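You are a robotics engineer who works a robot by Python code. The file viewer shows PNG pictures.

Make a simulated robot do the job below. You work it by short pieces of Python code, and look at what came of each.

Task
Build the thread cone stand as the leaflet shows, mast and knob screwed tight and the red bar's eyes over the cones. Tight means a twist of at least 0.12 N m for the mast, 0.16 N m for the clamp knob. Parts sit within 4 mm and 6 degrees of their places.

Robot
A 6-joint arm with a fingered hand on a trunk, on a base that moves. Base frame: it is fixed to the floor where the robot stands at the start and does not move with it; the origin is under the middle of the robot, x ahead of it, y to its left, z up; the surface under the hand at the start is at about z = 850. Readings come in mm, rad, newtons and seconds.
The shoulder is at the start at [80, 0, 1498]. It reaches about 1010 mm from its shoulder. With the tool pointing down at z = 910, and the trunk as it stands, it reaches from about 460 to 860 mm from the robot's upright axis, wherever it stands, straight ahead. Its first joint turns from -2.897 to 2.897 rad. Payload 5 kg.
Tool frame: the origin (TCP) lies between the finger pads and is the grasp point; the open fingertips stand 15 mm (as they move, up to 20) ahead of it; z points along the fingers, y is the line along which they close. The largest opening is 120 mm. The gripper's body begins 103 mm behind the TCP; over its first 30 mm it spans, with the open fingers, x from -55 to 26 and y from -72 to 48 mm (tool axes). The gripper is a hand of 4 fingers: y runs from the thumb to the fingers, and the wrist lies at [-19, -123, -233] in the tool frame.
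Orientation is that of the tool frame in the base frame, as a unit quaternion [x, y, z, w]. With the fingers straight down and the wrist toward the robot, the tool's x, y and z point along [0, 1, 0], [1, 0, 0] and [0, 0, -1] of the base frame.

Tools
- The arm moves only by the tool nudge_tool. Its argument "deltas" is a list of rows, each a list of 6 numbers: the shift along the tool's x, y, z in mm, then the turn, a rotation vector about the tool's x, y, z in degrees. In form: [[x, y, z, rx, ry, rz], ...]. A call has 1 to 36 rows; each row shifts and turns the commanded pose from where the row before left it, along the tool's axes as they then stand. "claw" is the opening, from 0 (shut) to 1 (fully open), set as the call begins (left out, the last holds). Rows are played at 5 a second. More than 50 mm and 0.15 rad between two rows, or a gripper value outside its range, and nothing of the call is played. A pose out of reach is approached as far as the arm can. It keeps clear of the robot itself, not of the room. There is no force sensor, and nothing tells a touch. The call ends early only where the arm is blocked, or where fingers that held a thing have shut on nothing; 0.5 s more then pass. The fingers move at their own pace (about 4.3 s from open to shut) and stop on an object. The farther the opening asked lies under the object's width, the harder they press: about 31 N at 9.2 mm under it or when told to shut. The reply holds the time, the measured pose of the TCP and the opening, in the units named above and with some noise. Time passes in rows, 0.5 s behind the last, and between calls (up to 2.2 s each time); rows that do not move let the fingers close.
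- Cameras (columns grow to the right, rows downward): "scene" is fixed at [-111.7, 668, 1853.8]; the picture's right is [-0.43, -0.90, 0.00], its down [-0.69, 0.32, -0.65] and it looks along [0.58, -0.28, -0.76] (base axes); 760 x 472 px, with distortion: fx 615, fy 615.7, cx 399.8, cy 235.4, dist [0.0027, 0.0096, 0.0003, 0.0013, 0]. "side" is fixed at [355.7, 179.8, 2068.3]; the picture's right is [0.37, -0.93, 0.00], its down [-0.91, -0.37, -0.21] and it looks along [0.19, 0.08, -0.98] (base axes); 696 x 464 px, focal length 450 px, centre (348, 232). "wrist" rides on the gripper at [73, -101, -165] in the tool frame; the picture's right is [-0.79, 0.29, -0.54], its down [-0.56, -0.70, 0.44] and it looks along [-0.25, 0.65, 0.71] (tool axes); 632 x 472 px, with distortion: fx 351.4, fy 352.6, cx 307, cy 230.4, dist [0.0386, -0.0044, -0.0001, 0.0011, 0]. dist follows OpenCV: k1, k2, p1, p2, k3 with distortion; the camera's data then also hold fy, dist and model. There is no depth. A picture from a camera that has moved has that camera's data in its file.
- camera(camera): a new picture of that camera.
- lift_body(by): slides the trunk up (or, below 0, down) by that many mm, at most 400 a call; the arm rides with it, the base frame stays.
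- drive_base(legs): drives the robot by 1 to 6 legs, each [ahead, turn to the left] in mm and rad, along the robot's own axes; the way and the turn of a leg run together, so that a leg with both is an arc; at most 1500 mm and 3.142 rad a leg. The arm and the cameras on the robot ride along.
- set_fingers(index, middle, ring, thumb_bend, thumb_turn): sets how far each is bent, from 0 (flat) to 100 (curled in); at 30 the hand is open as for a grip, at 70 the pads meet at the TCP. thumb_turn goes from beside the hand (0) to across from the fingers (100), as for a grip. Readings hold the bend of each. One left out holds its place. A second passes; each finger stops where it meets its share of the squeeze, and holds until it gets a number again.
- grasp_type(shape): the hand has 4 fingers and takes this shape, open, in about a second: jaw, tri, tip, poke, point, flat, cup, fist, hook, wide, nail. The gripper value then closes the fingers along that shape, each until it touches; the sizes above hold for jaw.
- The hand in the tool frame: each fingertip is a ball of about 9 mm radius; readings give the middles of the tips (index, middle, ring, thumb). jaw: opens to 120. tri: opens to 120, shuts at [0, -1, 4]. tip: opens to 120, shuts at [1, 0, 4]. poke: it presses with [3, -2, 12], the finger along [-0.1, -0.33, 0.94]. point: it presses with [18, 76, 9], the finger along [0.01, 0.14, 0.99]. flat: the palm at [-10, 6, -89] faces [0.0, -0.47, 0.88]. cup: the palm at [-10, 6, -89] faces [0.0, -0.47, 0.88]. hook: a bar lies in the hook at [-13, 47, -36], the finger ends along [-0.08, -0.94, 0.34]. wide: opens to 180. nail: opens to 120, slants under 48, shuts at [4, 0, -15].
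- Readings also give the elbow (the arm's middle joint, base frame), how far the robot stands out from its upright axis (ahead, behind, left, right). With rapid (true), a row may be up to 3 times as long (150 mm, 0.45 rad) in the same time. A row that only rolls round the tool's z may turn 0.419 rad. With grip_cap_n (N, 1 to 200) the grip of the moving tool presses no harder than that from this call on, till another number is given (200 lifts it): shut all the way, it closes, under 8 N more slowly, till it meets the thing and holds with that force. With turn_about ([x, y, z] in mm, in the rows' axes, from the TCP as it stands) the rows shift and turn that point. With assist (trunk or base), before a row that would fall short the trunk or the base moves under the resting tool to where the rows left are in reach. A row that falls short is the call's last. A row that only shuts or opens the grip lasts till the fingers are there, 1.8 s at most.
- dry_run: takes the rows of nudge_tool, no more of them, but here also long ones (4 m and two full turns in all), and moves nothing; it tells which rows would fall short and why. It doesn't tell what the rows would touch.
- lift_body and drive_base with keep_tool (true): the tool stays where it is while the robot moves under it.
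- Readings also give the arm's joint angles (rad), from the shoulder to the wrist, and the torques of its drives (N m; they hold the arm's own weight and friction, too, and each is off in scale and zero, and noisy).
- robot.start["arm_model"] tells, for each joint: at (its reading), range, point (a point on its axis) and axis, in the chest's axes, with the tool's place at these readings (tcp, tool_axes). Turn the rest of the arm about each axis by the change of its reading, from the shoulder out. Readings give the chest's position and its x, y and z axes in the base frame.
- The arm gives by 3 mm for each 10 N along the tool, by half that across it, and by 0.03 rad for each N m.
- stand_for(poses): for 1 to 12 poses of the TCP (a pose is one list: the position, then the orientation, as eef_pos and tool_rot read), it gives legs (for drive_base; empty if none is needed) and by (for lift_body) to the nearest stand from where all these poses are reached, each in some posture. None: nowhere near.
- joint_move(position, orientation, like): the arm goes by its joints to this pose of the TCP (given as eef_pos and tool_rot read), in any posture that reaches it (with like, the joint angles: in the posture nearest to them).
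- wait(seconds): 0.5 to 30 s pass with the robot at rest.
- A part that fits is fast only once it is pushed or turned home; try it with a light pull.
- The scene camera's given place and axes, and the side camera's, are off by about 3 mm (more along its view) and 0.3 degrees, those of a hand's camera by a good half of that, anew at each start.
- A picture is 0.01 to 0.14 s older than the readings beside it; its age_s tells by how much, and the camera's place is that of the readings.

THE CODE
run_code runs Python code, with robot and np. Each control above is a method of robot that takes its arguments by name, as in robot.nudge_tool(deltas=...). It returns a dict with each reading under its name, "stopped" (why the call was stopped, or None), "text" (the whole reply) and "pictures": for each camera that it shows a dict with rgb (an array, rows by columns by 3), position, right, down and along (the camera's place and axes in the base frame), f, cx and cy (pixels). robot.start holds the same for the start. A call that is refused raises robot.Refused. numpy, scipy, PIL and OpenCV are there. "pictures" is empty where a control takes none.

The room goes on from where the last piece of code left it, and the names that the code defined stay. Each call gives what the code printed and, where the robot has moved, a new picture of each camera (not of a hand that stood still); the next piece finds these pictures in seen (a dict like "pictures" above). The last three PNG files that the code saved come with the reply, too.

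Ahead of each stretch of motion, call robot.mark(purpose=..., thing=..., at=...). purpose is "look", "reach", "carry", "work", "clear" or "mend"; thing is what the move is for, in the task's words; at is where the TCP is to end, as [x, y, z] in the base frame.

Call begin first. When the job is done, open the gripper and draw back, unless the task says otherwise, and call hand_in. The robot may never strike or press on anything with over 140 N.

Request:
begin()

```text
The code runs in /workdir/runs/start0.
clock: 0.0
eef_pos: [586.7, -102.3, 1113.4]
tool_rot: [0.707, 0.707, 0.0, -0.001]
gripper_width: 119.8
shape: jaw
bend: [30.0, 30.0, 30.0, 30.0, 97.0]
fingertips: [[8.7, 67.2, 3.8], [-13.7, 68.7, 5.2], [-36.0, 69.3, 0.0], [0.5, -69.2, 1.7]]
joint angles: [0.307, 0.276, 0.0, 2.142, 0.187, -1.791, -0.206]
joint torques: [0.06, 16.94, 0.57, 8.87, 0.69, 1.49, 0.28]
elbow: [221.9, -46.5, 1116.3]
trunk travel left (down, up): [-777.0, 63.0]
robot x, y, heading: [0.9, -1.1, -0.002]
stands out: [679.0, 296.0, 338.0, 338.0]
chest position: [0.5, 0.2, 1497.7]
chest axes: [[1.0, 0.0, -0.0001], [0.0, 1.0, 0.0], [0.0001, 0.0, 1.0]]
at 0 s; pictures: scene, wrist, side
```

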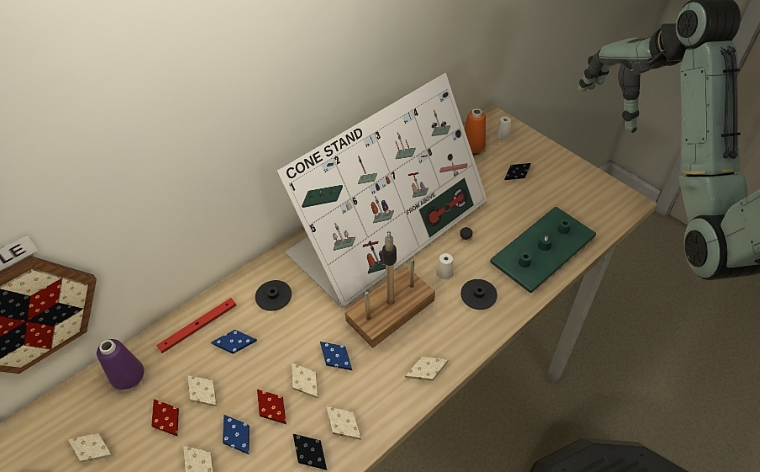

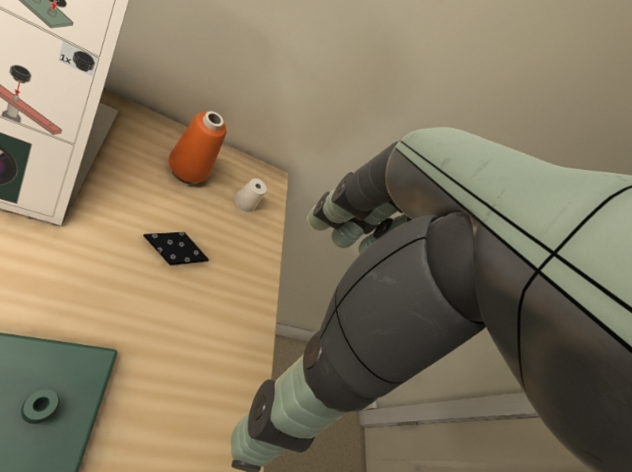

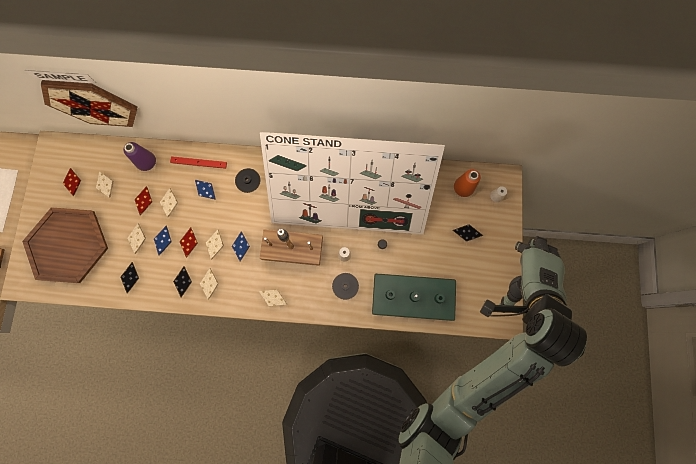

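```python
from PIL import Image
import cv2
print(robot.start.keys())
for k,v in robot.start.items():
    if k!='pictures': print(k, v)
P=robot.start['pictures']
for k,v in P.items():
    print(k,{a:(b if a!='rgb' else b.shape) for a,b in v.items()})
def crop(p,box,s,name):
    im=Image.fromarray(p['rgb']).crop(box)
    im=im.resize((int(im.width*s),int(im.height*s)),Image.LANCZOS); im.save(name)
crop(P['scene'],(270,60,500,310),5,'a.png')
crop(P['side'],(250,120,460,250),6,'b.png')
```

```text
dict_keys(['stopped', 'text', 'clock', 'eef_pos', 'tool_rot', 'gripper_width', 'shape', 'bend', 'fingertips', 'joint angles', 'joint torques', 'elbow', 'trunk travel left (down, up)', 'robot x, y, heading', 'stands out', 'chest position', 'chest axes', 'pictures', 'arm_model'])
stopped None
text clock: 0.0
eef_pos: [586.7, -102.3, 1113.4]
tool_rot: [0.707, 0.707, 0.0, -0.001]
gripper_width: 119.8
shape: jaw
bend: [30.0, 30.0, 30.0, 30.0, 97.0]
fingertips: [[8.7, 67.2, 3.8], [-13.7, 68.7, 5.2], [-36.0, 69.3, 0.0], [0.5, -69.2, 1.7]]
joint angles: [0.307, 0.276, 0.0, 2.142, 0.187, -1.791, -0.206]
joint torques: [0.06, 16.94, 0.57, 8.87, 0.69, 1.49, 0.28]
elbow: [221.9, -46.5, 1116.3]
trunk travel left (down, up): [-777.0, 63.0]
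robot x, y, heading: [0.9, -1.1, -0.002]
stands out: [679.0, 296.0, 338.0, 338.0]
chest position: [0.5, 0.2, 1497.7]
chest axes: [[1.0, 0.0, -0.0001], [0.0, 1.0, 0.0], [0.0001, 0.0, 1.0]]
clock 0.0
eef_pos [586.7, -102.3, 1113.4]
tool_rot [0.707, 0.707, 0.0, -0.001]
gripper_width 119.8
shape jaw
bend [30.0, 30.0, 30.0, 30.0, 97.0]
fingertips [[8.7, 67.2, 3.8], [-13.7, 68.7, 5.2], [-36.0, 69.3, 0.0], [0.5, -69.2, 1.7]]
joint angles [0.307, 0.276, 0.0, 2.142, 0.187, -1.791, -0.206]
joint torques [0.06, 16.94, 0.57, 8.87, 0.69, 1.49, 0.28]
elbow [221.9, -46.5, 1116.3]
trunk travel left (down, up) [-777.0, 63.0]
robot x, y, heading [0.9, -1.1, -0.002]
stands out [679.0, 296.0, 338.0, 338.0]
chest position [0.5, 0.2, 1497.7]
chest axes [[1.0, 0.0, -0.0001], [0.0, 1.0, 0.0], [0.0001, 0.0, 1.0]]
arm_model {'at': [0.30718, 0.27629, 0.0, 2.14117, 0.18727, -1.79053, -0.2063], 'range': [[-2.86234, 2.86234], [-1.15192, 2.16421], [0.0, 0.0], [0.03491, 2.56563], [-2.86234, 2.86234], [-2.00713, 2.00713], [-3.00197, 3.00197]], 'point': [[79.9, 0.1, 105.1], [79.9, 0.1, 0.1], [111.6, -10.0, -117.4], [221.3, -44.8, -381.0], [317.6, -75.3, -325.2], [463.5, -121.6, -152.1], [505.7, -121.6, -208.0]], 'axis': [[0.0001, 0.0, -1.0], [-0.3023, -0.9532, 0.0], [0.0, 0.0, 0.0], [-0.3023, -0.9532, 0.0], [0.6315, -0.2003, 0.7491], [-0.164, -0.9787, -0.1234], [0.6019, -0.0002, -0.7986]], 'slides': [False, False, False, False, False, False, False], 'tcp': [586.5, -102.2, -385.1], 'tool_axes': [[0.0004, 1.0, 0.0001], [1.0, -0.0004, 0.0001], [0.0001, 0.0001, -1.0]]}
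scene {'position': array([-111.7,  668. , 1853.8]), 'right': array([-0.4258, -0.9048,  0.    ]), 'down': array([-0.6906,  0.3249, -0.6462]), 'along': array([ 0.5847, -0.2751, -0.7632]), 'f': 615.0, 'cx': 399.8, 'cy': 235.4, 'fy': 615.7, 'dist': array([0.0027, 0.0096, 0.0003, 0.0013, 0.    ]), 'model': 'radial', 'age_s': 0.105, 'rgb': (472, 760, 3)}
wrist {'position': array([ 486.4,  -31.3, 1276.4]), 'right': array([ 0.2877, -0.7899,  0.5415]), 'down': array([-0.7014, -0.5588, -0.4425]), 'along': array([ 0.6521, -0.2525, -0.7148]), 'f': 351.4, 'cx': 307.0, 'cy': 230.4, 'fy': 352.6, 'dist': array([ 0.0386, -0.0044, -0.0001,  0.0011,  0.    ]), 'model': 'radial', 'age_s': 0.122, 'rgb': (472, 632, 3)}
side {'position': array([ 355.7,  179.8, 2068.3]), 'right': array([ 0.3748, -0.9271,  0.    ]), 'down': array([-0.9068, -0.3666, -0.2083]), 'along': array([ 0.1931,  0.0781, -0.9781]), 'f': 450.4, 'cx': 348.0, 'cy': 232.0, 'age_s': 0.105, 'rgb': (464, 696, 3)}
at 0 s; pictures: a.png, b.png
```

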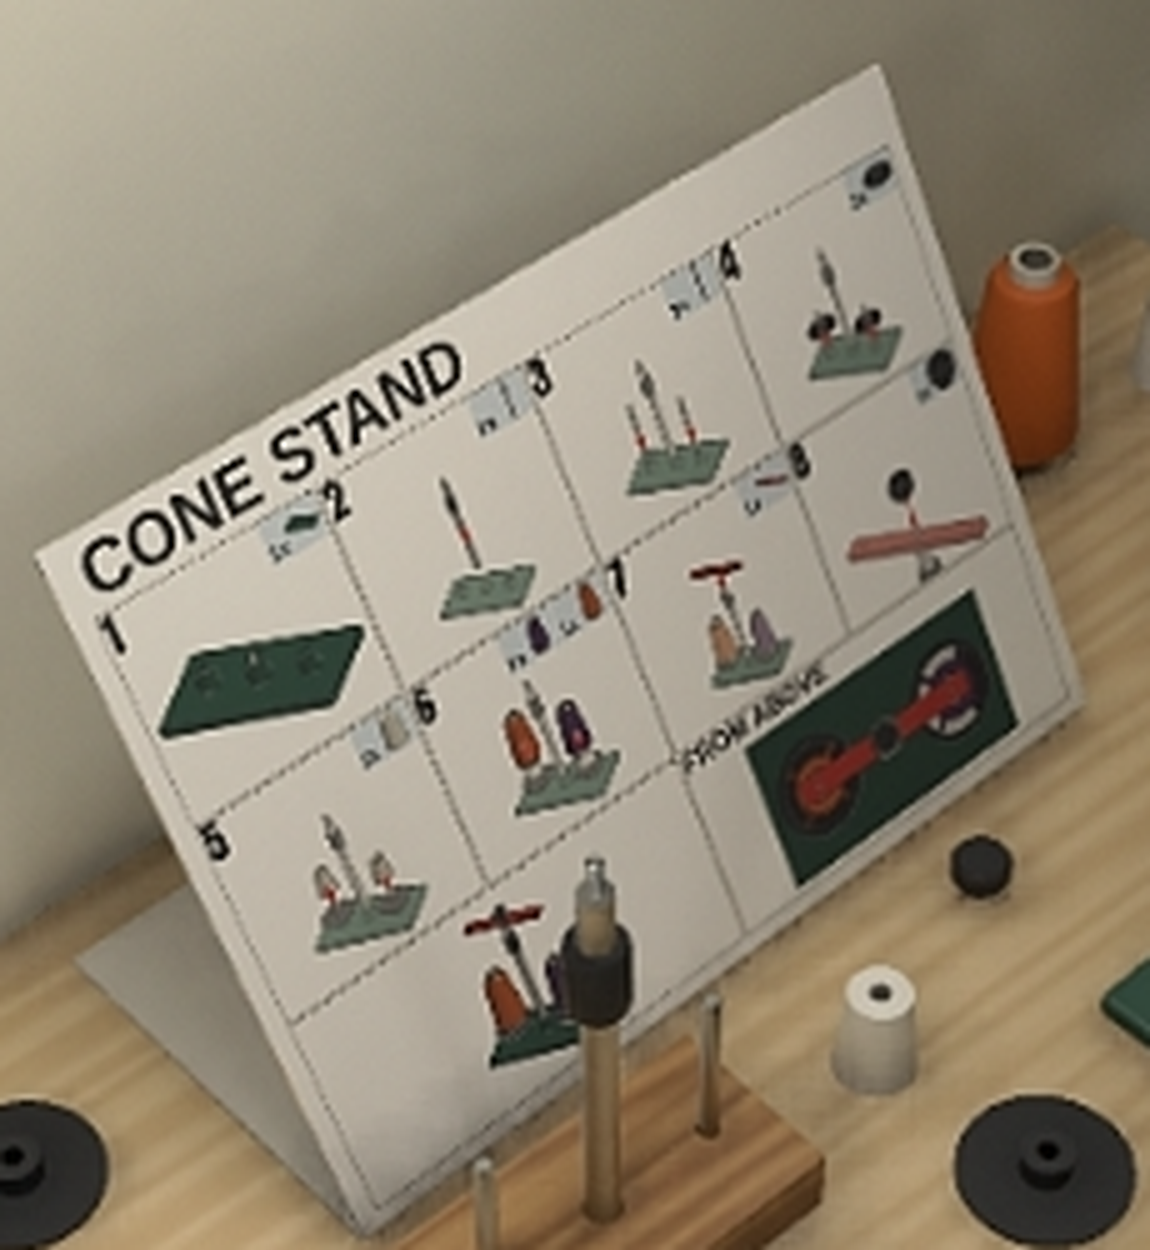

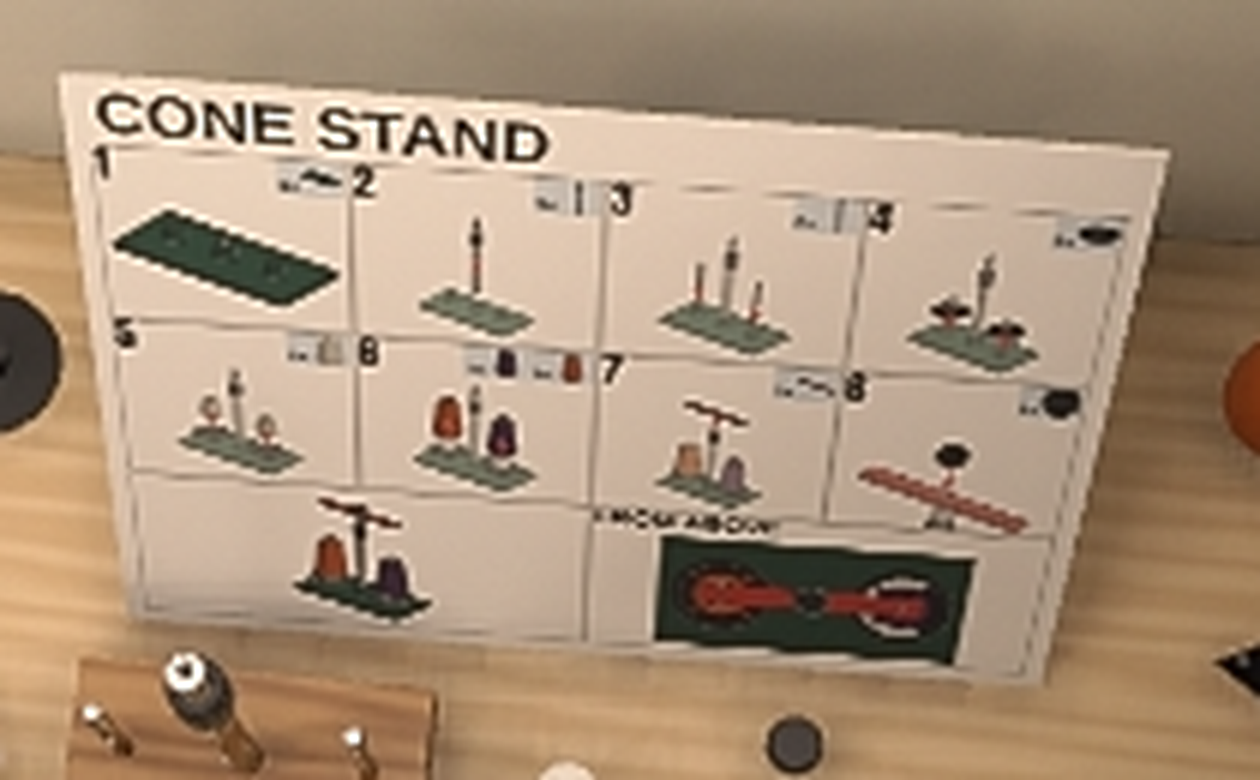

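```python
def grab(cam,n=6):
    acc=None
    for i in range(n):
        r=robot.camera(camera=cam); p=r['pictures'][cam]
        acc=p['rgb'].astype(float) if acc is None else acc+p['rgb']
    p=dict(p); p['rgb']=np.clip(acc/n+.5,0,255).astype(np.uint8); return p
S0=grab('scene',8);D0=grab('side',8);W0=grab('wrist',8)
print(robot.camera(camera='side')['text'])
def crop(p,box,s,name=None,grid=0):
    im=Image.fromarray(p['rgb']).crop(box)
    im=im.resize((int(im.width*s),int(im.height*s)),Image.BICUBIC)
    if grid:
        from PIL import ImageDraw
        d=ImageDraw.Draw(im)
        for u in range((box[0]//grid+1)*grid,box[2],grid):
            x=(u-box[0]+.5)*s; d.line([(x,0),(x,8)],fill=(0,255,255)); d.text((x+2,8),str(u),fill=(0,255,255))
        for v in range((box[1]//grid+1)*grid,box[3],grid):
            y=(v-box[1]+.5)*s; d.line([(0,y),(8,y)],fill=(0,255,255)); d.text((10,y-4),str(v),fill=(0,255,255))
    if name: im.save(name)
    return im
crop(S0,(330,190,610,360),5,'a.png',20)
crop(D0,(250,210,470,330),6,'b.png',20)
crop(W0,(0,0,320,472),3,'c.png',20)
```

```text
taken
at 0 s; pictures: a.png, b.png, c.png
```

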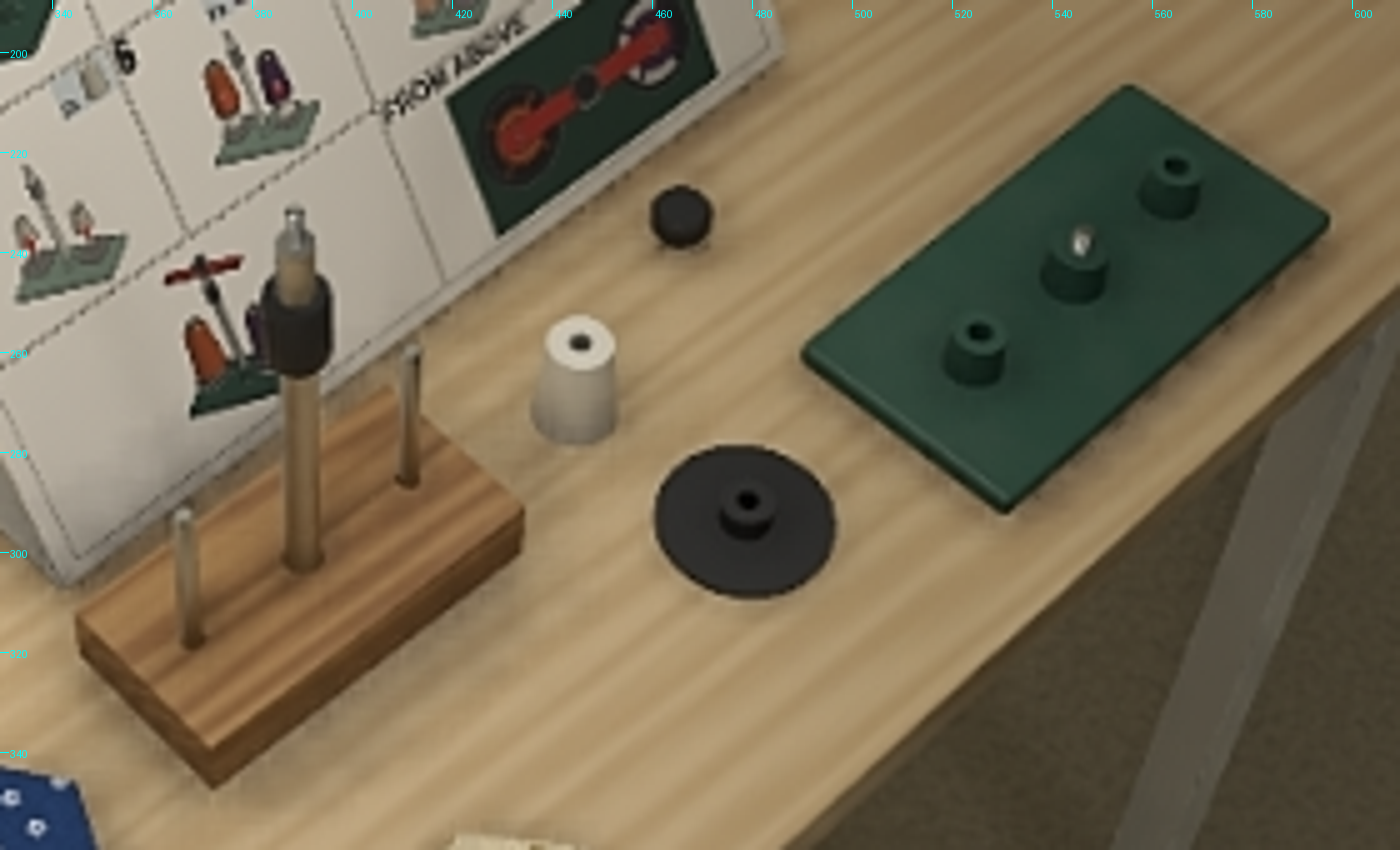

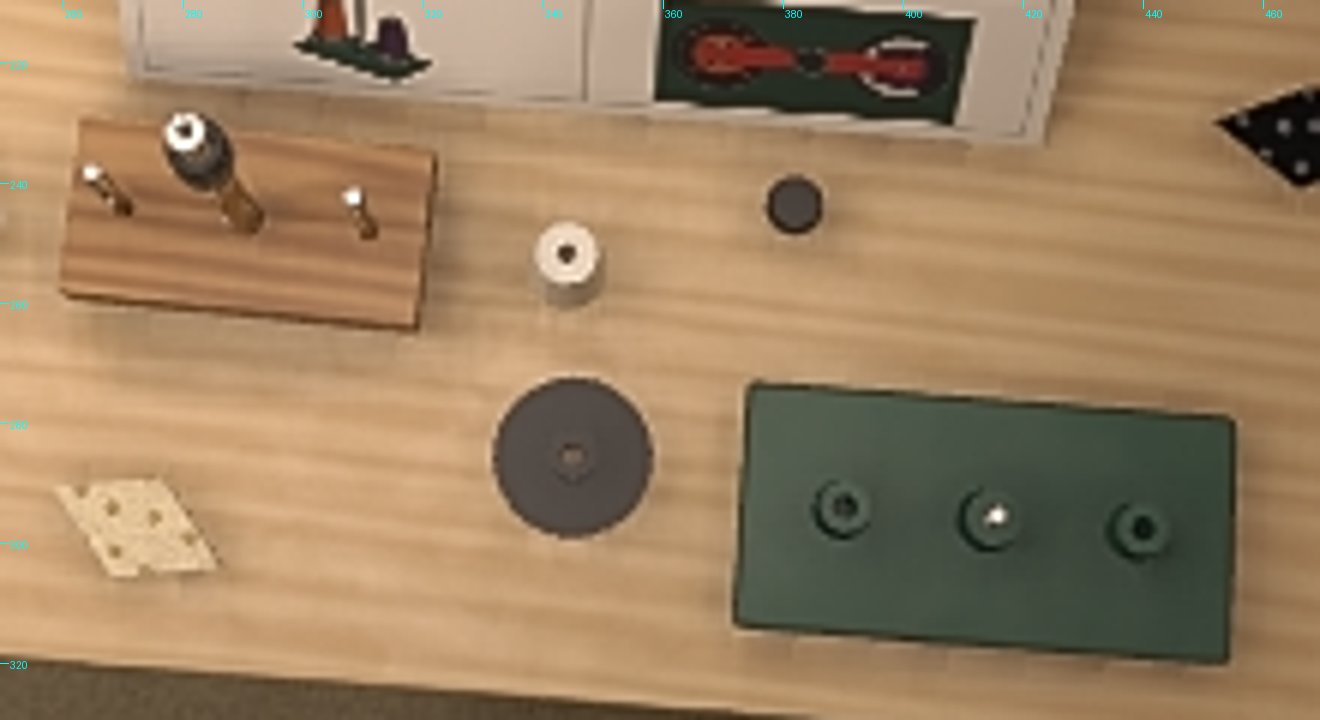

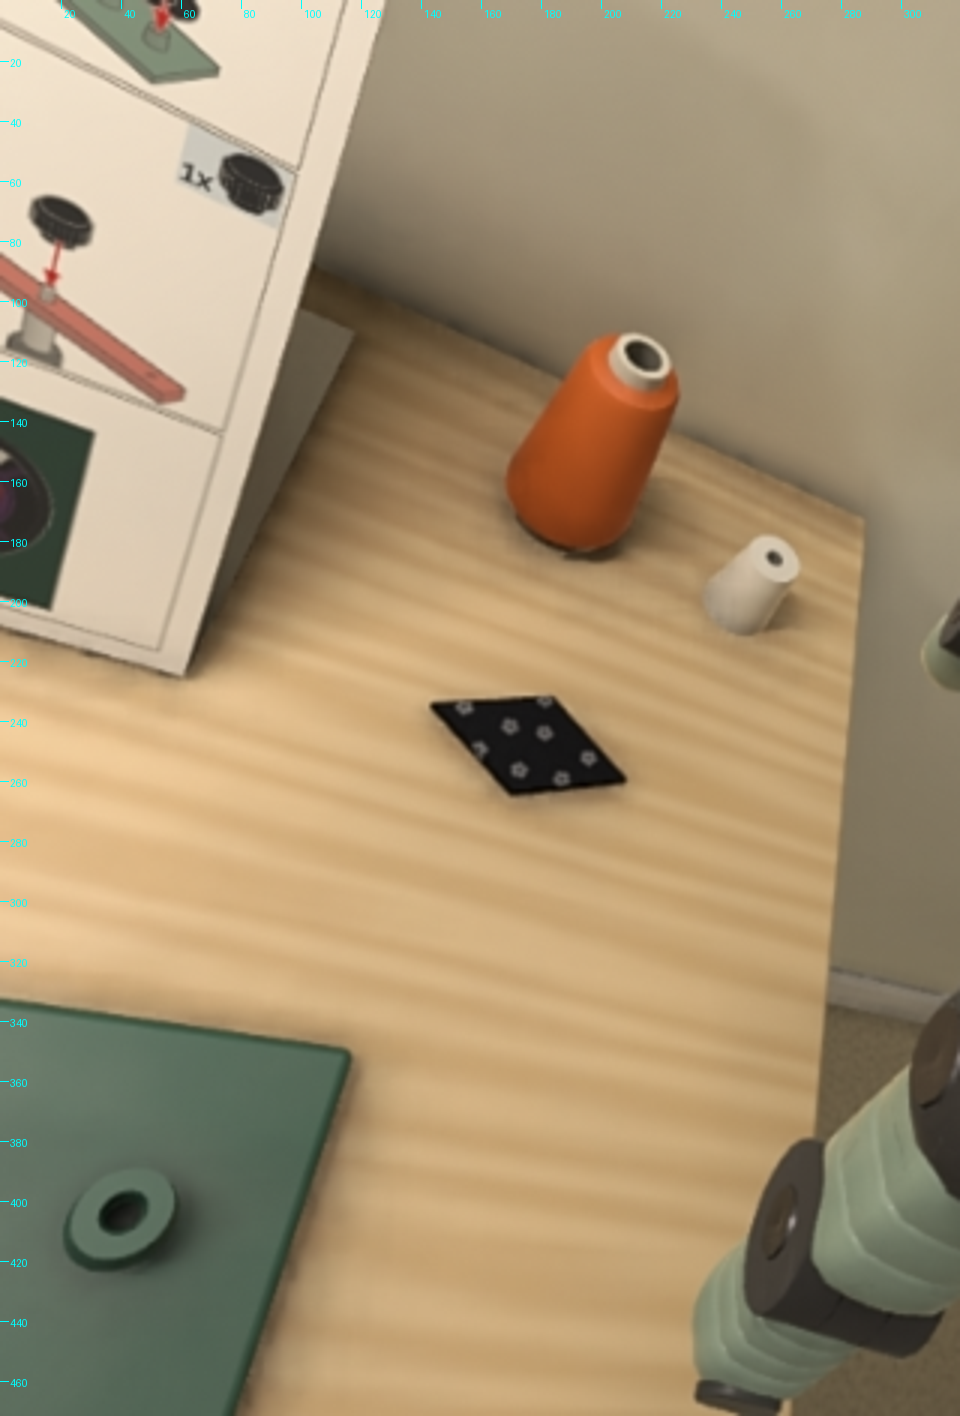

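```python
crop(S0,(80,260,310,400),6,'a.png',20)
crop(D0,(110,130,280,210),8,'b.png',20)
im1=crop(S0,(450,95,540,185),8,None,20); im2=crop(D0,(440,155,530,245),8,None,20)
im=Image.new('RGB',(1440,720)); im.paste(im1,(0,0)); im.paste(im2,(720,0)); im.save('c.png')
```

```text
at 0 s; pictures: a.png, b.png, c.png
```

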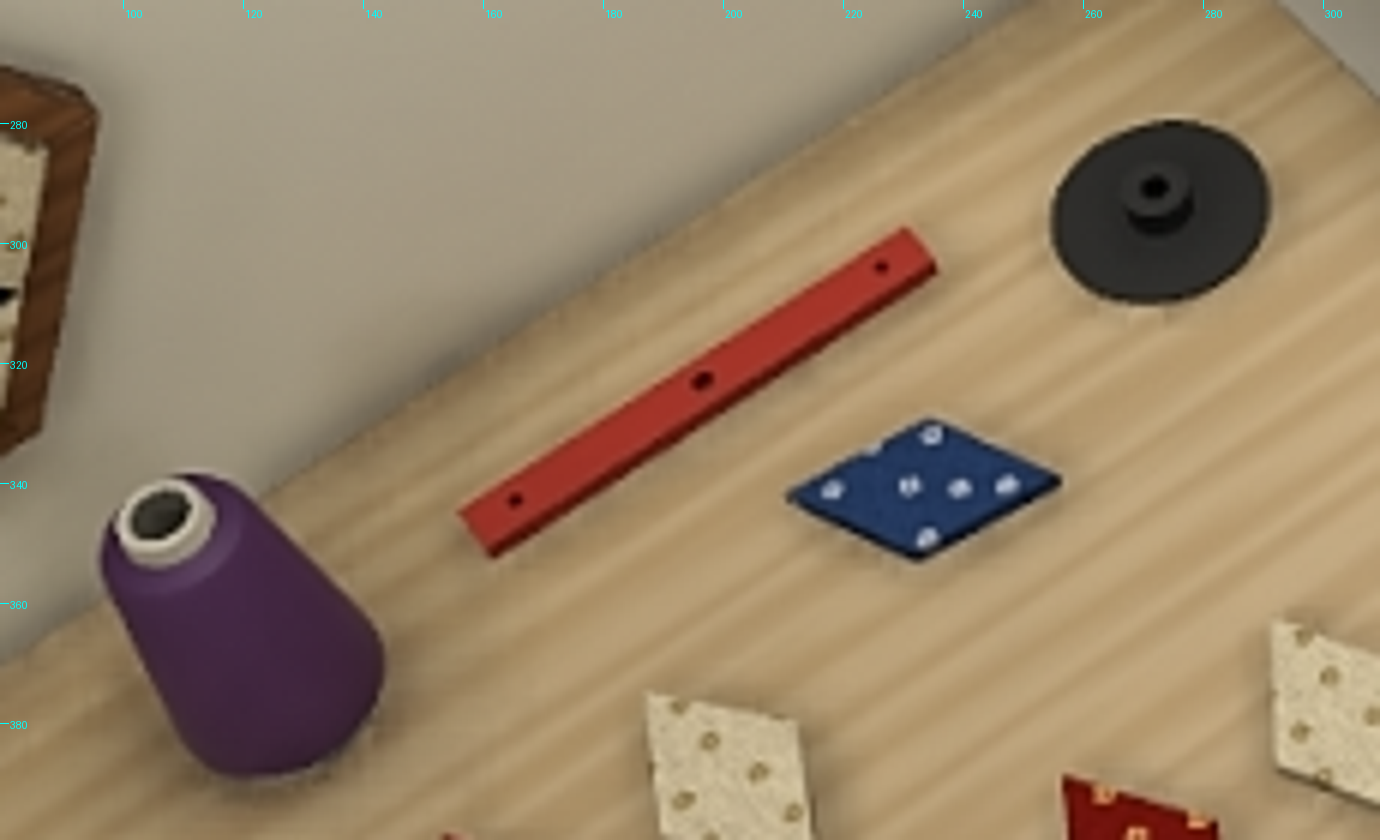

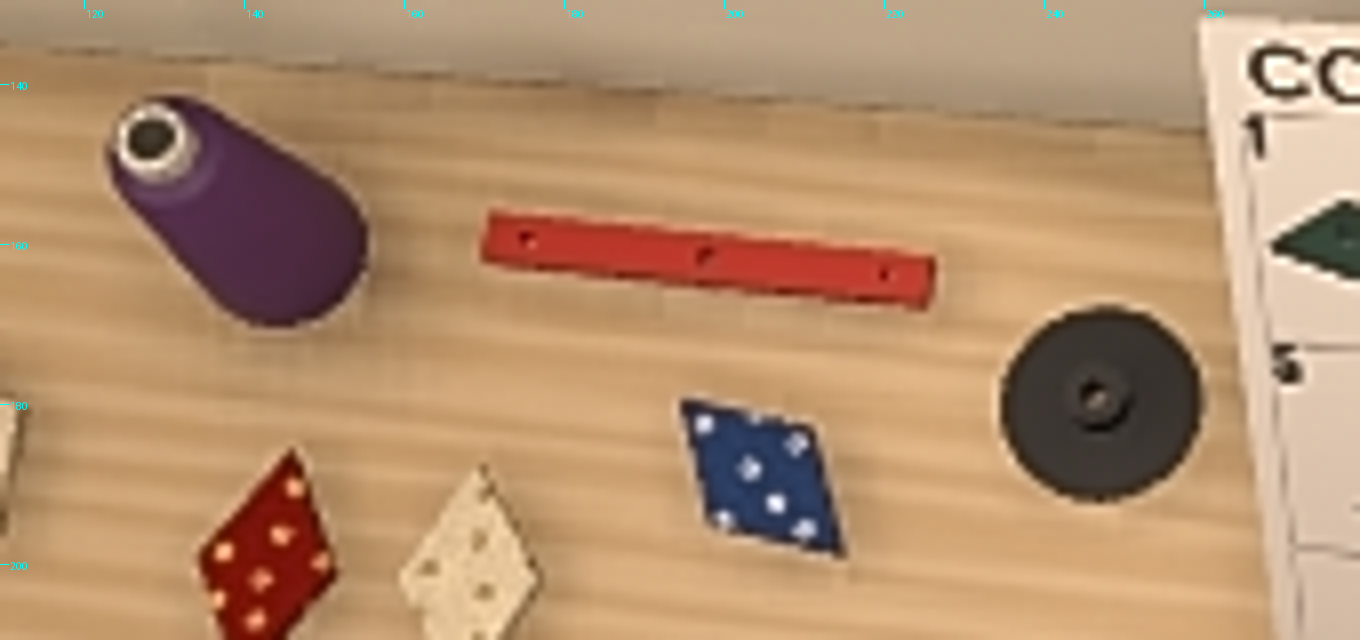

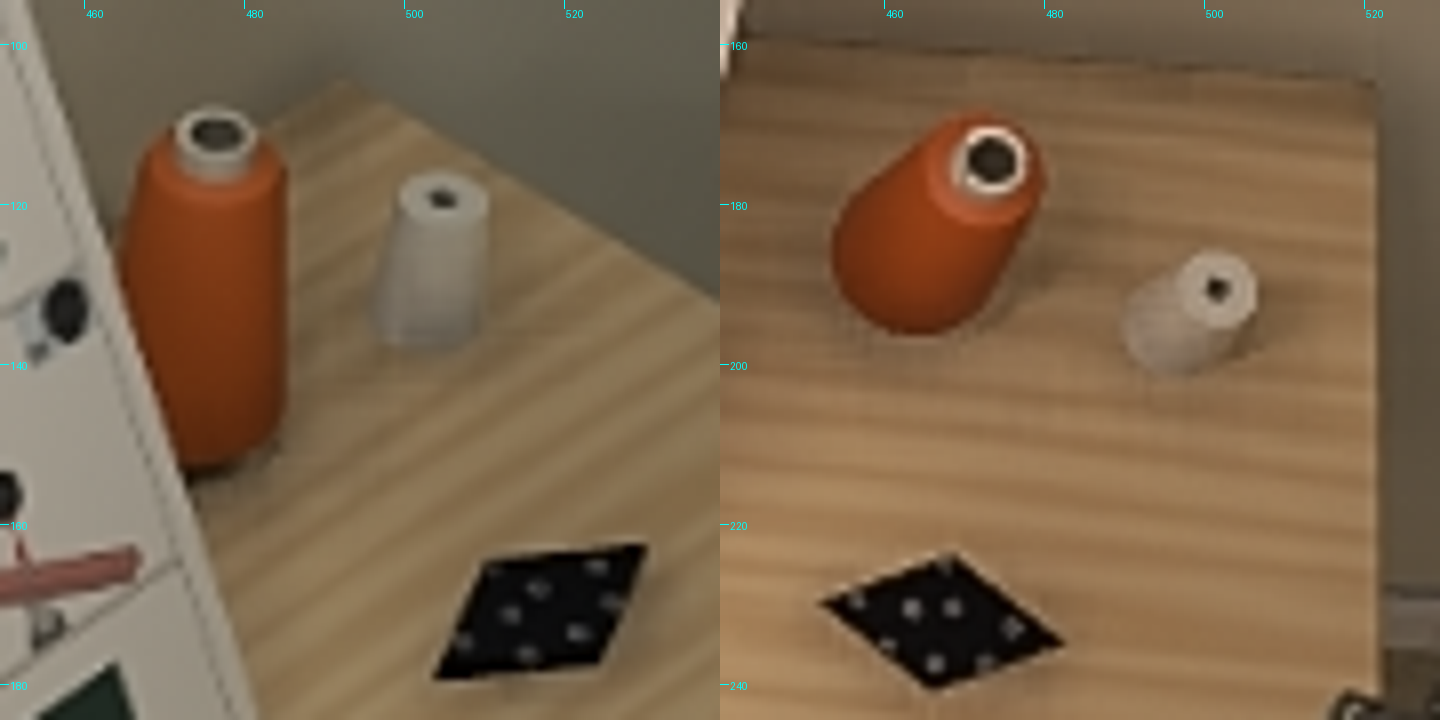

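```python
from scipy.spatial.transform import Rotation as Rot
from scipy.optimize import least_squares
np.set_printoptions(precision=2,suppress=True,linewidth=150)
def Kd(p):
    K=np.array([[p['f'],0,p['cx']],[0,p.get('fy',p['f']),p['cy']],[0,0,1.]])
    return K,np.array(p.get('dist',np.zeros(5)),float)
def Rc(p):
    M=np.array([p['right'],p['down'],p['along']],float).T
    U,_,V=np.linalg.svd(M); return U@V
def ray(p,uv):
    K,d=Kd(p)
    x=cv2.undistortPoints(np.array([[uv]],float),K,d)[0,0]
    v=Rc(p)@np.array([x[0],x[1],1.]); return np.array(p['position'],float),v/np.linalg.norm(v)
def proj(p,X):
    K,d=Kd(p); X=np.atleast_2d(np.array(X,float))
    Y=(X-np.array(p['position']))@Rc(p)
    uv,_=cv2.projectPoints(Y,np.zeros(3),np.zeros(3),K,d); return uv[:,0,:].squeeze()
def onz(p,uv,z):
    o,v=ray(p,uv); return o+v*(z-o[2])/v[2]
def tri(obs):
    A=np.zeros((3,3));b=np.zeros(3);rs=[ray(p,uv) for p,uv in obs]
    for o,v in rs:
        M=np.eye(3)-np.outer(v,v);A+=M;b+=M@o
    X=np.linalg.solve(A,b)
    return X,[round(float(np.linalg.norm(np.cross(X-o,v))),1) for o,v in rs]
def px(box,s,x,y): return (x/s+box[0]-.5,y/s+box[1]-.5)
sA=lambda x,y:px((330,190),5,x,y); dA=lambda x,y:px((250,210),6,x,y); wA=lambda x,y:px((0,0),3,x,y)
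sB=lambda x,y:px((80,260),6,x,y); dB=lambda x,y:px((110,130),8,x,y)
sC=lambda x,y:px((450,95),8,x,y); dC=lambda x,y:px((440,155),8,x-720,y)
F={
'sockL':(sA(980,332),dA(845,507),None),
'sockR':(sA(1176,166),dA(1143,528),wA(123,1213)),
'stud':(sA(1083,232),dA(996,515),None),
'masttop':(sA(294,212),dA(183,128),None),
'spinL':(sA(183,514),dA(91,173),None),
'spinR':(sA(412,351),dA(353,196),None),
'spinLb':(sA(193,642),dA(124,208),None),
'spinRb':(sA(407,481),dA(369,232),None),
'mastb':(sA(304,560),dA(246,218),None),
'adA':(sA(580,343),dA(567,253),None),
'discA':(sA(748,500),dA(573,456),None),
'knob':(sA(682,211),dA(795,204),None),
'b1':(sA(802,352),dA(749,381),None),
'b2':(sA(1129,85),dA(1236,418),wA(351,1051)),
'b3':(sA(1331,215),dA(1229,664),None),
'b4':(sA(1005,503),dA(733,627),None),
'r1':(sA(76,617),dA(80,117),None),
'r3':(sA(524,508),dA(418,328),None),
'r4':(sA(211,750),dA(60,292),None),
'discB':(sB(1155,187),dB(1095,396),None),
'barc':(sB(703,380),dB(706,256),None),
'barL':(sB(516,499),dB(527,238),None),
'barR':(sB(881,266),dB(885,274),None),
'purple':(sB(161,516),dB(150,138),None),
'orange':(sC(217,134),dC(992,160),wA(643,356)),
'adB':(sC(443,199),dC(1217,288),wA(774,558)),
'k1':(sC(432,679),dC(818,602),wA(430,705)),
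'k2':(sC(648,544),dC(1066,643),wA(627,779)),
'k3':(sC(484,562),dC(951,552),wA(554,696)),
'k4':(sC(600,663),dC(932,690),wA(511,795)),
'bl1':(sB(785,495),dB(681,399),None),
'bl2':(sB(1063,480),dB(846,555),None),
'blc':(sB(910,485),dB(750,467),None),
'tcorner':(sC(343,80),dC(1378,84),wA(865,518)),
'leafTL':(px((270,60),5,35,553),px((250,120),6,60,73),None),
'leafTR':(px((270,60),5,878,65),px((250,120),6,1170,152),None),
'leafBR':(px((270,60),5,1085,705),px((250,120),6,1045,683),wA(186,675)),
'leafBL':(sA(65,587),px((250,120),6,130,620),None),
}
X0={}
for k,(s,d,w) in F.items():
    obs=[(S0,s),(D0,d)]
    X,e=tri(obs); X0[k]=X
    print(k,X,e, tri(obs+[(W0,w)]) if w else '')
```

```text
sockL [478.22 109.64 878.5 ] [0.3, 0.3] 
sockR [518.65 -14.07 878.49] [0.5, 0.5] (array([517.57, -12.84, 880.68]), [0.6, 1.3, 0.9])
stud [498.62  48.4  888.27] [0.4, 0.4] 
masttop [ 496.77  402.09 1078.42] [0.7, 0.7] 
spinL [480.81 455.79 958.67] [0.7, 0.7] 
spinR [512.88 350.3  957.64] [0.9, 0.9] 
spinLb [480.87 455.87 875.74] [1.1, 1.1] 
spinRb [512.66 350.46 875.37] [0.2, 0.2] 
mastb [496.98 403.09 875.63] [1.4, 1.4] 
adA [534.79 263.53 889.8 ] [0.3, 0.3] 
discA [455.46 228.84 862.49] [0.1, 0.1] 
knob [599.22 178.18 859.97] [0.1, 0.1] 
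b1 [516.69 167.74 852.95] [0.7, 0.7] 
b2 [583.9  -40.7  853.08] [0.3, 0.3] (array([582.62, -38.73, 856.06]), [0.5, 1.7, 1.5])
b3 [480.09 -71.83 858.52] [1.1, 1.1] 
b4 [413.02 135.79 858.51] [0.7, 0.7] 
r1 [511.49 491.41 873.8 ] [1.6, 1.6] 
r3 [481.69 314.13 874.5 ] [0.8, 0.8] 
r4 [435.9  467.57 874.31] [0.5, 0.5] 
discB [628.26 598.25 859.96] [0.3, 0.3] 
barc [625.25 751.2  851.03] [1.3, 1.3] 
barL [607.56 813.89 850.31] [1.3, 1.3] 
barR [642.81 688.58 852.18] [1.2, 1.2] 
purple [570.39 889.66 954.25] [2.0, 2.0] 
orange [839.37  24.2  955.86] [0.6, 0.6] (array([837.14,  26.06, 959.85]), [1.3, 1.7, 1.4])
adB [854.05 -71.13 888.32] [0.8, 0.8] (array([852.32, -69.2 , 891.65]), [0.9, 1.8, 1.4])
k1 [711.7   13.16 845.59] [0.9, 0.9] (array([710.4 ,  14.84, 848.82]), [0.9, 1.9, 1.4])
k2 [728.07 -70.12 852.02] [0.7, 0.7] (array([726.96, -68.55, 854.27]), [0.4, 1.6, 1.2])
k3 [744.28 -23.53 849.72] [0.4, 0.4] (array([743.47, -22.33, 851.95]), [0.6, 1.1, 1.1])
k4 [696.55 -33.92 846.07] [0.4, 0.4] (array([695.28, -32.26, 848.69]), [0.5, 1.4, 1.2])
bl1 [574.5  737.7  847.99] [0.8, 0.8] 
bl2 [544.06 658.27 847.  ] [1.6, 1.6] 
blc [559.91 701.94 851.16] [1.6, 1.6] 
tcorner [ 970.15 -111.69  838.48] [1.0, 1.0] (array([ 966.32, -108.03,  845.4 ]), [2.1, 2.7, 2.6])
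leafTL [ 686.15  531.18 1109.03] [0.8, 0.8] 
leafTR [ 815.75  129.06 1107.43] [0.1, 0.1] 
leafBR [673.5   81.31 841.66] [0.3, 0.3] (array([670.  ,  84.74, 849.4 ]), [1.9, 3.2, 2.6])
leafBL [540.37 484.71 849.5 ] [0.1, 0.1]
at 0 s; pictures: none, as the robot has not moved
```

```python
AM=robot.start['arm_model']
q0=np.array(AM['at']);PT=np.array(AM['point'],float);AX=np.array(AM['axis'],float);RG=np.array(AM['range'])
T0=np.array(AM['tcp']);R0m=np.array(AM['tool_axes']).T
JI=[0,1,3,4,5,6]
def rv(a,t):
    a=a/np.linalg.norm(a);K=np.array([[0,-a[2],a[1]],[a[2],0,-a[0]],[-a[1],a[0],0]])
    return np.eye(3)+np.sin(t)*K+(1-np.cos(t))*K@K
def fk(q):
    R=np.eye(3);t=np.zeros(3);pts=[];axs=[]
    for i in JI:
        pts.append(R@PT[i]+t);axs.append(R@AX[i])
        Ri=rv(AX[i],q[i]-q0[i]); t=t+R@(PT[i]-Ri@PT[i]); R=R@Ri
    return R@T0+t,R@R0m,np.array(pts),np.array(axs)
def Rz(d): return rv(np.array([0,0,1.]),np.radians(d))
RD=np.array([[0,1,0],[1,0,0],[0,0,-1.]]).T
def RY(d): return Rz(d)@RD
def ik(p,R,q,stand=(0,0,0,1497.7),it=60):
    Rb=Rz(stand[2]);c=np.array([stand[0],stand[1],stand[3]])
    pl=Rb.T@(np.array(p)-c);Rl=Rb.T@R;q=np.array(q,float).copy()
    for _ in range(it):
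        t,Rr,pts,axs=fk(q)
        e=np.r_[pl-t,300*Rot.from_matrix(Rl@Rr.T).as_rotvec()]
        if np.linalg.norm(e)<.05:break
        J=np.vstack([np.cross(axs,t-pts).T,300*axs.T])
        dq=np.linalg.solve(J.T@J+25*np.eye(6),J.T@e)
        dq*=min(1,.3/np.abs(dq).max())
        q[JI]+=dq;q=np.clip(q,RG[:,0],RG[:,1])
    return q,np.linalg.norm(e),(pts@Rb.T+c)
def yawrange(p,stand,y0):
    q,e,_=ik(p,RY(y0),q0,stand,200)
    if e>1:return None
    out=[]
    for s in(-1,1):
        qq=q.copy();y=y0
        while abs(y-y0)<250:
            q2,e,_=ik(p,RY(y+5*s),qq,stand)
            if e>1:break
            qq=q2;y+=5*s
        out.append((y,qq))
    return out
for d in(420,460,500,540,570,600):
  for z in(1050,1110):
    print(d,z,yawrange([80+d,0,z],(0,0,0,1558),0))
th=np.arctan2(*(X0['sockL']-X0['sockR'])[[1,0]]); print(np.degrees(th))
U=np.array([np.cos(th),np.sin(th),0]);N=np.array([np.sin(th),-np.cos(th),0])
nu=lambda X:np.array([np.dot(X,N),np.dot(X,U),X[2]])
for k in X0: print(k,nu(X0[k]))
print('edge',nu(onz(D0,(300,322),848)),nu(onz(S0,(655,207),848)),nu(onz(S0,(370,468),848)))
print('leg foot',nu(onz(S0,(554,379),0)), nu(onz(D0,(5,330),0)))
print('sample',tri([(S0,(96,279)),(D0,(138,104))]),nu(tri([(S0,(96,279)),(D0,(138,104))])[0]))
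for uv in[(283,430),(297,390),(327,360),(363,354),(397,370)]: print('base',onz(D0,uv,300))
```

```text
420 1050 [(-75, array([-0.3 ,  0.08,  0.  ,  1.99, -0.72, -1.98,  1.28])), (80, array([ 0.29,  0.19,  0.  ,  1.85,  0.72, -2.  , -1.36]))]
420 1110 [(-60, array([-0.28,  0.08,  0.  ,  2.19, -0.69, -1.98,  0.95])), (60, array([ 0.3 ,  0.16,  0.  ,  2.08,  0.69, -1.97, -0.98]))]
460 1050 [(-80, array([-0.27,  0.19,  0.  ,  1.85, -0.72, -1.99,  1.35])), (85, array([ 0.26,  0.3 ,  0.  ,  1.68,  0.71, -2.  , -1.44]))]
460 1110 [(-65, array([-0.26,  0.18,  0.  ,  2.05, -0.71, -1.99,  1.02])), (70, array([ 0.27,  0.29,  0.  ,  1.9 ,  0.72, -2.01, -1.12]))]
500 1050 [(-85, array([-0.25,  0.3 ,  0.  ,  1.68, -0.71, -2.  ,  1.43])), (90, array([ 0.23,  0.42,  0.  ,  1.5 ,  0.7 , -1.99, -1.53]))]
500 1110 [(-70, array([-0.24,  0.29,  0.  ,  1.9 , -0.71, -1.99,  1.1 ])), (75, array([ 0.25,  0.4 ,  0.  ,  1.73,  0.72, -2.  , -1.21]))]
540 1050 [(-90, array([-0.23,  0.42,  0.  ,  1.5 , -0.69, -1.99,  1.53])), (100, array([ 0.2 ,  0.57,  0.  ,  1.25,  0.66, -1.99, -1.72]))]
540 1110 [(-75, array([-0.23,  0.4 ,  0.  ,  1.73, -0.72, -1.98,  1.19])), (80, array([ 0.23,  0.51,  0.  ,  1.54,  0.71, -1.98, -1.31]))]
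570 1050 [(-95, array([-0.22,  0.53,  0.  ,  1.33, -0.68, -1.98,  1.64])), (115, array([ 0.16,  0.75,  0.  ,  0.92,  0.58, -2.  , -2.01]))]
570 1110 [(-80, array([-0.22,  0.49,  0.  ,  1.58, -0.72, -1.98,  1.29])), (90, array([ 0.21,  0.63,  0.  ,  1.32,  0.7 , -1.99, -1.49]))]
600 1050 [(-110, array([-0.19,  0.71,  0.  ,  1.01, -0.6 , -2.  ,  1.94])), (130, array([ 0.12,  1.09,  0.  ,  0.24,  0.44, -1.8 , -2.39]))]
600 1110 [(-90, array([-0.21,  0.61,  0.  ,  1.36, -0.71, -2.01,  1.48])), (100, array([ 0.18,  0.78,  0.  ,  1.05,  0.66, -1.99, -1.7 ]))]
108.09814988971333
sockL [488.62 -44.34 878.5 ]
sockR [ 488.62 -174.49  878.49]
stud [ 488.98 -108.89  888.27]
masttop [ 597.1   227.88 1078.42]
spinL [598.61 283.88 958.67]
spinR [596.33 173.65 957.64]
spinLb [598.69 283.93 875.74]
spinRb [596.17 173.86 875.37]
mastb [597.61 228.77 875.63]
adA [590.19  84.36 889.8 ]
discA [504.01  76.03 862.49]
knob [624.92 -16.78 859.97]
b1 [543.23  -1.06 852.95]
b2 [ 542.36 -220.07  853.08]
b3 [ 434.02 -217.41  858.52]
b4 [434.76   0.77 858.51]
r1 [638.84 308.2  873.8 ]
r3 [555.44 148.95 874.5 ]
r4 [559.58 309.03 874.31]
discB [783.02 373.48 859.96]
barc [827.68 519.81 851.03]
barL [830.33 584.89 850.31]
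barR [824.91 454.83 852.18]
purple [818.54 668.45 954.25]
orange [ 805.36 -237.74  955.86]
adB [ 789.7  -332.92  888.32]
k1 [ 680.58 -208.58  845.59]
k2 [ 670.26 -292.82  852.02]
k3 [ 700.15 -253.57  849.72]
k4 [ 651.55 -248.62  846.07]
bl1 [775.24 522.74 847.99]
bl2 [721.64 456.69 847.  ]
blc [750.26 493.28 851.16]
tcorner [ 887.45 -407.54  838.48]
leafTL [ 817.21  291.75 1109.03]
leafTR [ 815.48 -130.74 1107.43]
leafBR [ 665.44 -131.94  841.66]
leafBL [664.21 292.86 849.5 ]
edge [400.59 188.72 848.  ] [ 392.07 -384.38  848.  ] [394.91 459.72 848.  ]
leg foot [ 444.81 -351.69    0.  ] [ 279.77 1595.35    0.  ]
sample (array([ 667.06,  875.41, 1017.21]), [6.9, 6.9]) [ 906.    624.88 1017.21]
base [-73.49 263.66 300.  ]
base [ 74.03 271.42 300.  ]
base [215.79 209.   300.  ]
base [287.27  90.76 300.  ]
base [281.11 -49.49 300.  ]
at 0 s; pictures: none, as the robot has not moved
```

```python
from scipy.spatial.transform import Slerp
ST={'p':np.array(robot.start['eef_pos'],float),'R':RD.copy(),'last':robot.start}
def meas(n=6,cam='wrist'):
    acc=None;ps=[];qs=[];cp=[];cr=[];ft=[];tq=[];gw=[];jq=[]
    for i in range(n):
        r=robot.camera(camera=cam); p=r['pictures'][cam]
        acc=p['rgb'].astype(float) if acc is None else acc+p['rgb']
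        cp.append(p['position']);cr.append([p['right'],p['down'],p['along']])
    p=dict(p); p['rgb']=np.clip(acc/n+.5,0,255).astype(np.uint8); p['f32']=acc/n
    p['position']=np.mean(cp,0);p['right'],p['down'],p['along']=np.mean(cr,0)
    p['sd']=np.std(cp,0)
    return p,r
p,r=meas(10); print(r.keys(),p['position'],p['sd'],Rc(p))
def plan(wps,v=45,w=0.13,blend=30,ease=True,p0=None,R0=None):
    """wps: list of (pos,R). rounded polyline -> list of poses"""
    Ps=[ST['p'] if p0 is None else p0]+[np.array(a,float) for a,b in wps];Rs=[ST['R'] if R0 is None else R0]+[b for a,b in wps]
    L=[max(np.linalg.norm(Ps[i+1]-Ps[i])/v,np.linalg.norm(Rot.from_matrix(Rs[i].T@Rs[i+1]).as_rotvec())/w,1e-4) for i in range(len(wps))]
    T=np.r_[0,np.cumsum(L)];sl=Slerp(T,Rot.from_matrix(Rs));Ps=np.array(Ps)
    lin=lambda t:np.array([np.interp(t,T,Ps[:,k]) for k in range(3)])
    def pos(t):
        for i in range(1,len(T)-1):
            b=min(blend/v,L[i-1]/2,L[i]/2)
            if b>0 and abs(t-T[i])<b:
                s=(t-T[i]+b)/(2*b);return (1-s)**2*lin(T[i]-b)+2*s*(1-s)*Ps[i]+s*s*lin(T[i]+b)
        return lin(t)
    n=1
    while True:
        wt=np.ones(n)
        if ease and n>=3: wt[0]=.5;wt[-1]=.4
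        if ease and n>=6: wt[0]=.4;wt[1]=.8;wt[-2]=.7;wt[-1]=.3
        if wt.sum()>=T[-1]-1e-9:break
        n+=1
    ts=np.minimum(np.cumsum(wt)/wt.sum()*T[-1],T[-1])
    return [(pos(t),sl(t).as_matrix()) for t in ts]
def rows_of(poses):
    p,R=ST['p'],ST['R'];rows=[]
    for a,b in poses:
        rows.append([float(x) for x in np.r_[R.T@(a-p),np.degrees(Rot.from_matrix(R.T@b).as_rotvec())]]);p,R=a,b
    return rows
def show(r):
    Rm=Rot.from_quat(r['tool_rot']).as_matrix()
    print('t',r['clock'],'stop',r['stopped'],'pos',r['eef_pos'],'err',np.array(r['eef_pos'])-ST['p'],'rerr',np.degrees(Rot.from_matrix(Rm@ST['R'].T).as_rotvec()),'w',r['gripper_width'])
    print('  tips',r['fingertips'],'bend',r['bend']);print('  q',r['joint angles'],'tq',r['joint torques'],'chest',r['chest position'],'elbow',r['elbow'])
LOG=[]
def play(poses,quiet=False,**kw):
    rows=rows_of(poses)
    r=robot.nudge_tool(deltas=rows,**kw)
    ST['p'],ST['R']=np.array(poses[-1][0],float),poses[-1][1];ST['last']=r
    LOG.append((ST['p'].copy(),ST['R'].copy(),{k:v for k,v in r.items() if k!='pictures'}))
    if not quiet or r['stopped']: show(r)
    if r['stopped']: print(r['text'])
    return r
def go(wps,v=45,w=0.13,blend=30,**kw): return play(plan(wps,v,w,blend),**kw)
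def dry(wps,**k):
    r=robot.dry_run(deltas=rows_of(plan(wps,**k))); print(r['text']); return r
dry([([565,20,1100],RY(6)),([520,340,1040],RY(22)),([497,403,1025],RY(22))])
robot.mark(purpose='reach',thing='mast',at=[497,403,1025])
r=robot.grasp_type(shape='tri');show(r)
r=go([([560,50,1095],RY(7))],claw=0.8)
W1,_=meas()
crop(W1,(0,0,632,472),2,'a.png',20)
```

```text
dict_keys(['stopped', 'text', 'taken', 'pictures']) [ 486.4  -31.3 1276.4] [0. 0. 0.] [[ 0.29 -0.7   0.65]
 [-0.79 -0.56 -0.25]
 [ 0.54 -0.44 -0.71]]
every row is in reach
fingertips at the last pose, as now bent (base frame): [[557.0, 436.0, 1020.0], [566.0, 416.0, 1019.0], [575.0, 395.0, 1024.0], [433.0, 377.0, 1022.0]]
t 0.9 stop None pos [586.7, -102.3, 1113.5] err [0.  0.  0.1] rerr [0.08 0.08 0.  ] w 118.5
  tips [[11.4, 67.9, 3.5], [-10.6, 69.6, 5.0], [-33.0, -7.4, -63.2], [0.3, -70.3, 2.4]] bend [31.0, 30.0, 94.0, 30.0, 97.0]
  q [0.307, 0.276, 0.0, 2.142, 0.187, -1.791, -0.206] tq [0.08, 16.63, 0.64, 8.87, 0.71, 1.44, 0.27] chest [0.4, 0.2, 1497.7] elbow [221.9, -46.5, 1116.3]
t 2.4 stop None pos [559.5, 49.3, 1094.8] err [-0.5 -0.7 -0.2] rerr [-0.41  0.06  0.13] w 96.4
  tips [[11.0, 56.6, 5.3], [-11.8, 57.7, 4.5], [-33.5, -8.3, -66.1], [0.2, -58.5, 3.6]] bend [38.0, 38.0, 95.0, 38.0, 98.0]
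  q [-0.047, 0.157, 0.0, 2.248, 0.042, -1.761, -0.056] tq [0.55, 14.68, 0.73, 8.74, 0.55, 1.38, 0.24] chest [0.5, 0.1, 1497.7] elbow [181.1, 4.6, 1101.1]
at 2 s; pictures: scene, wrist, side, a.png
```

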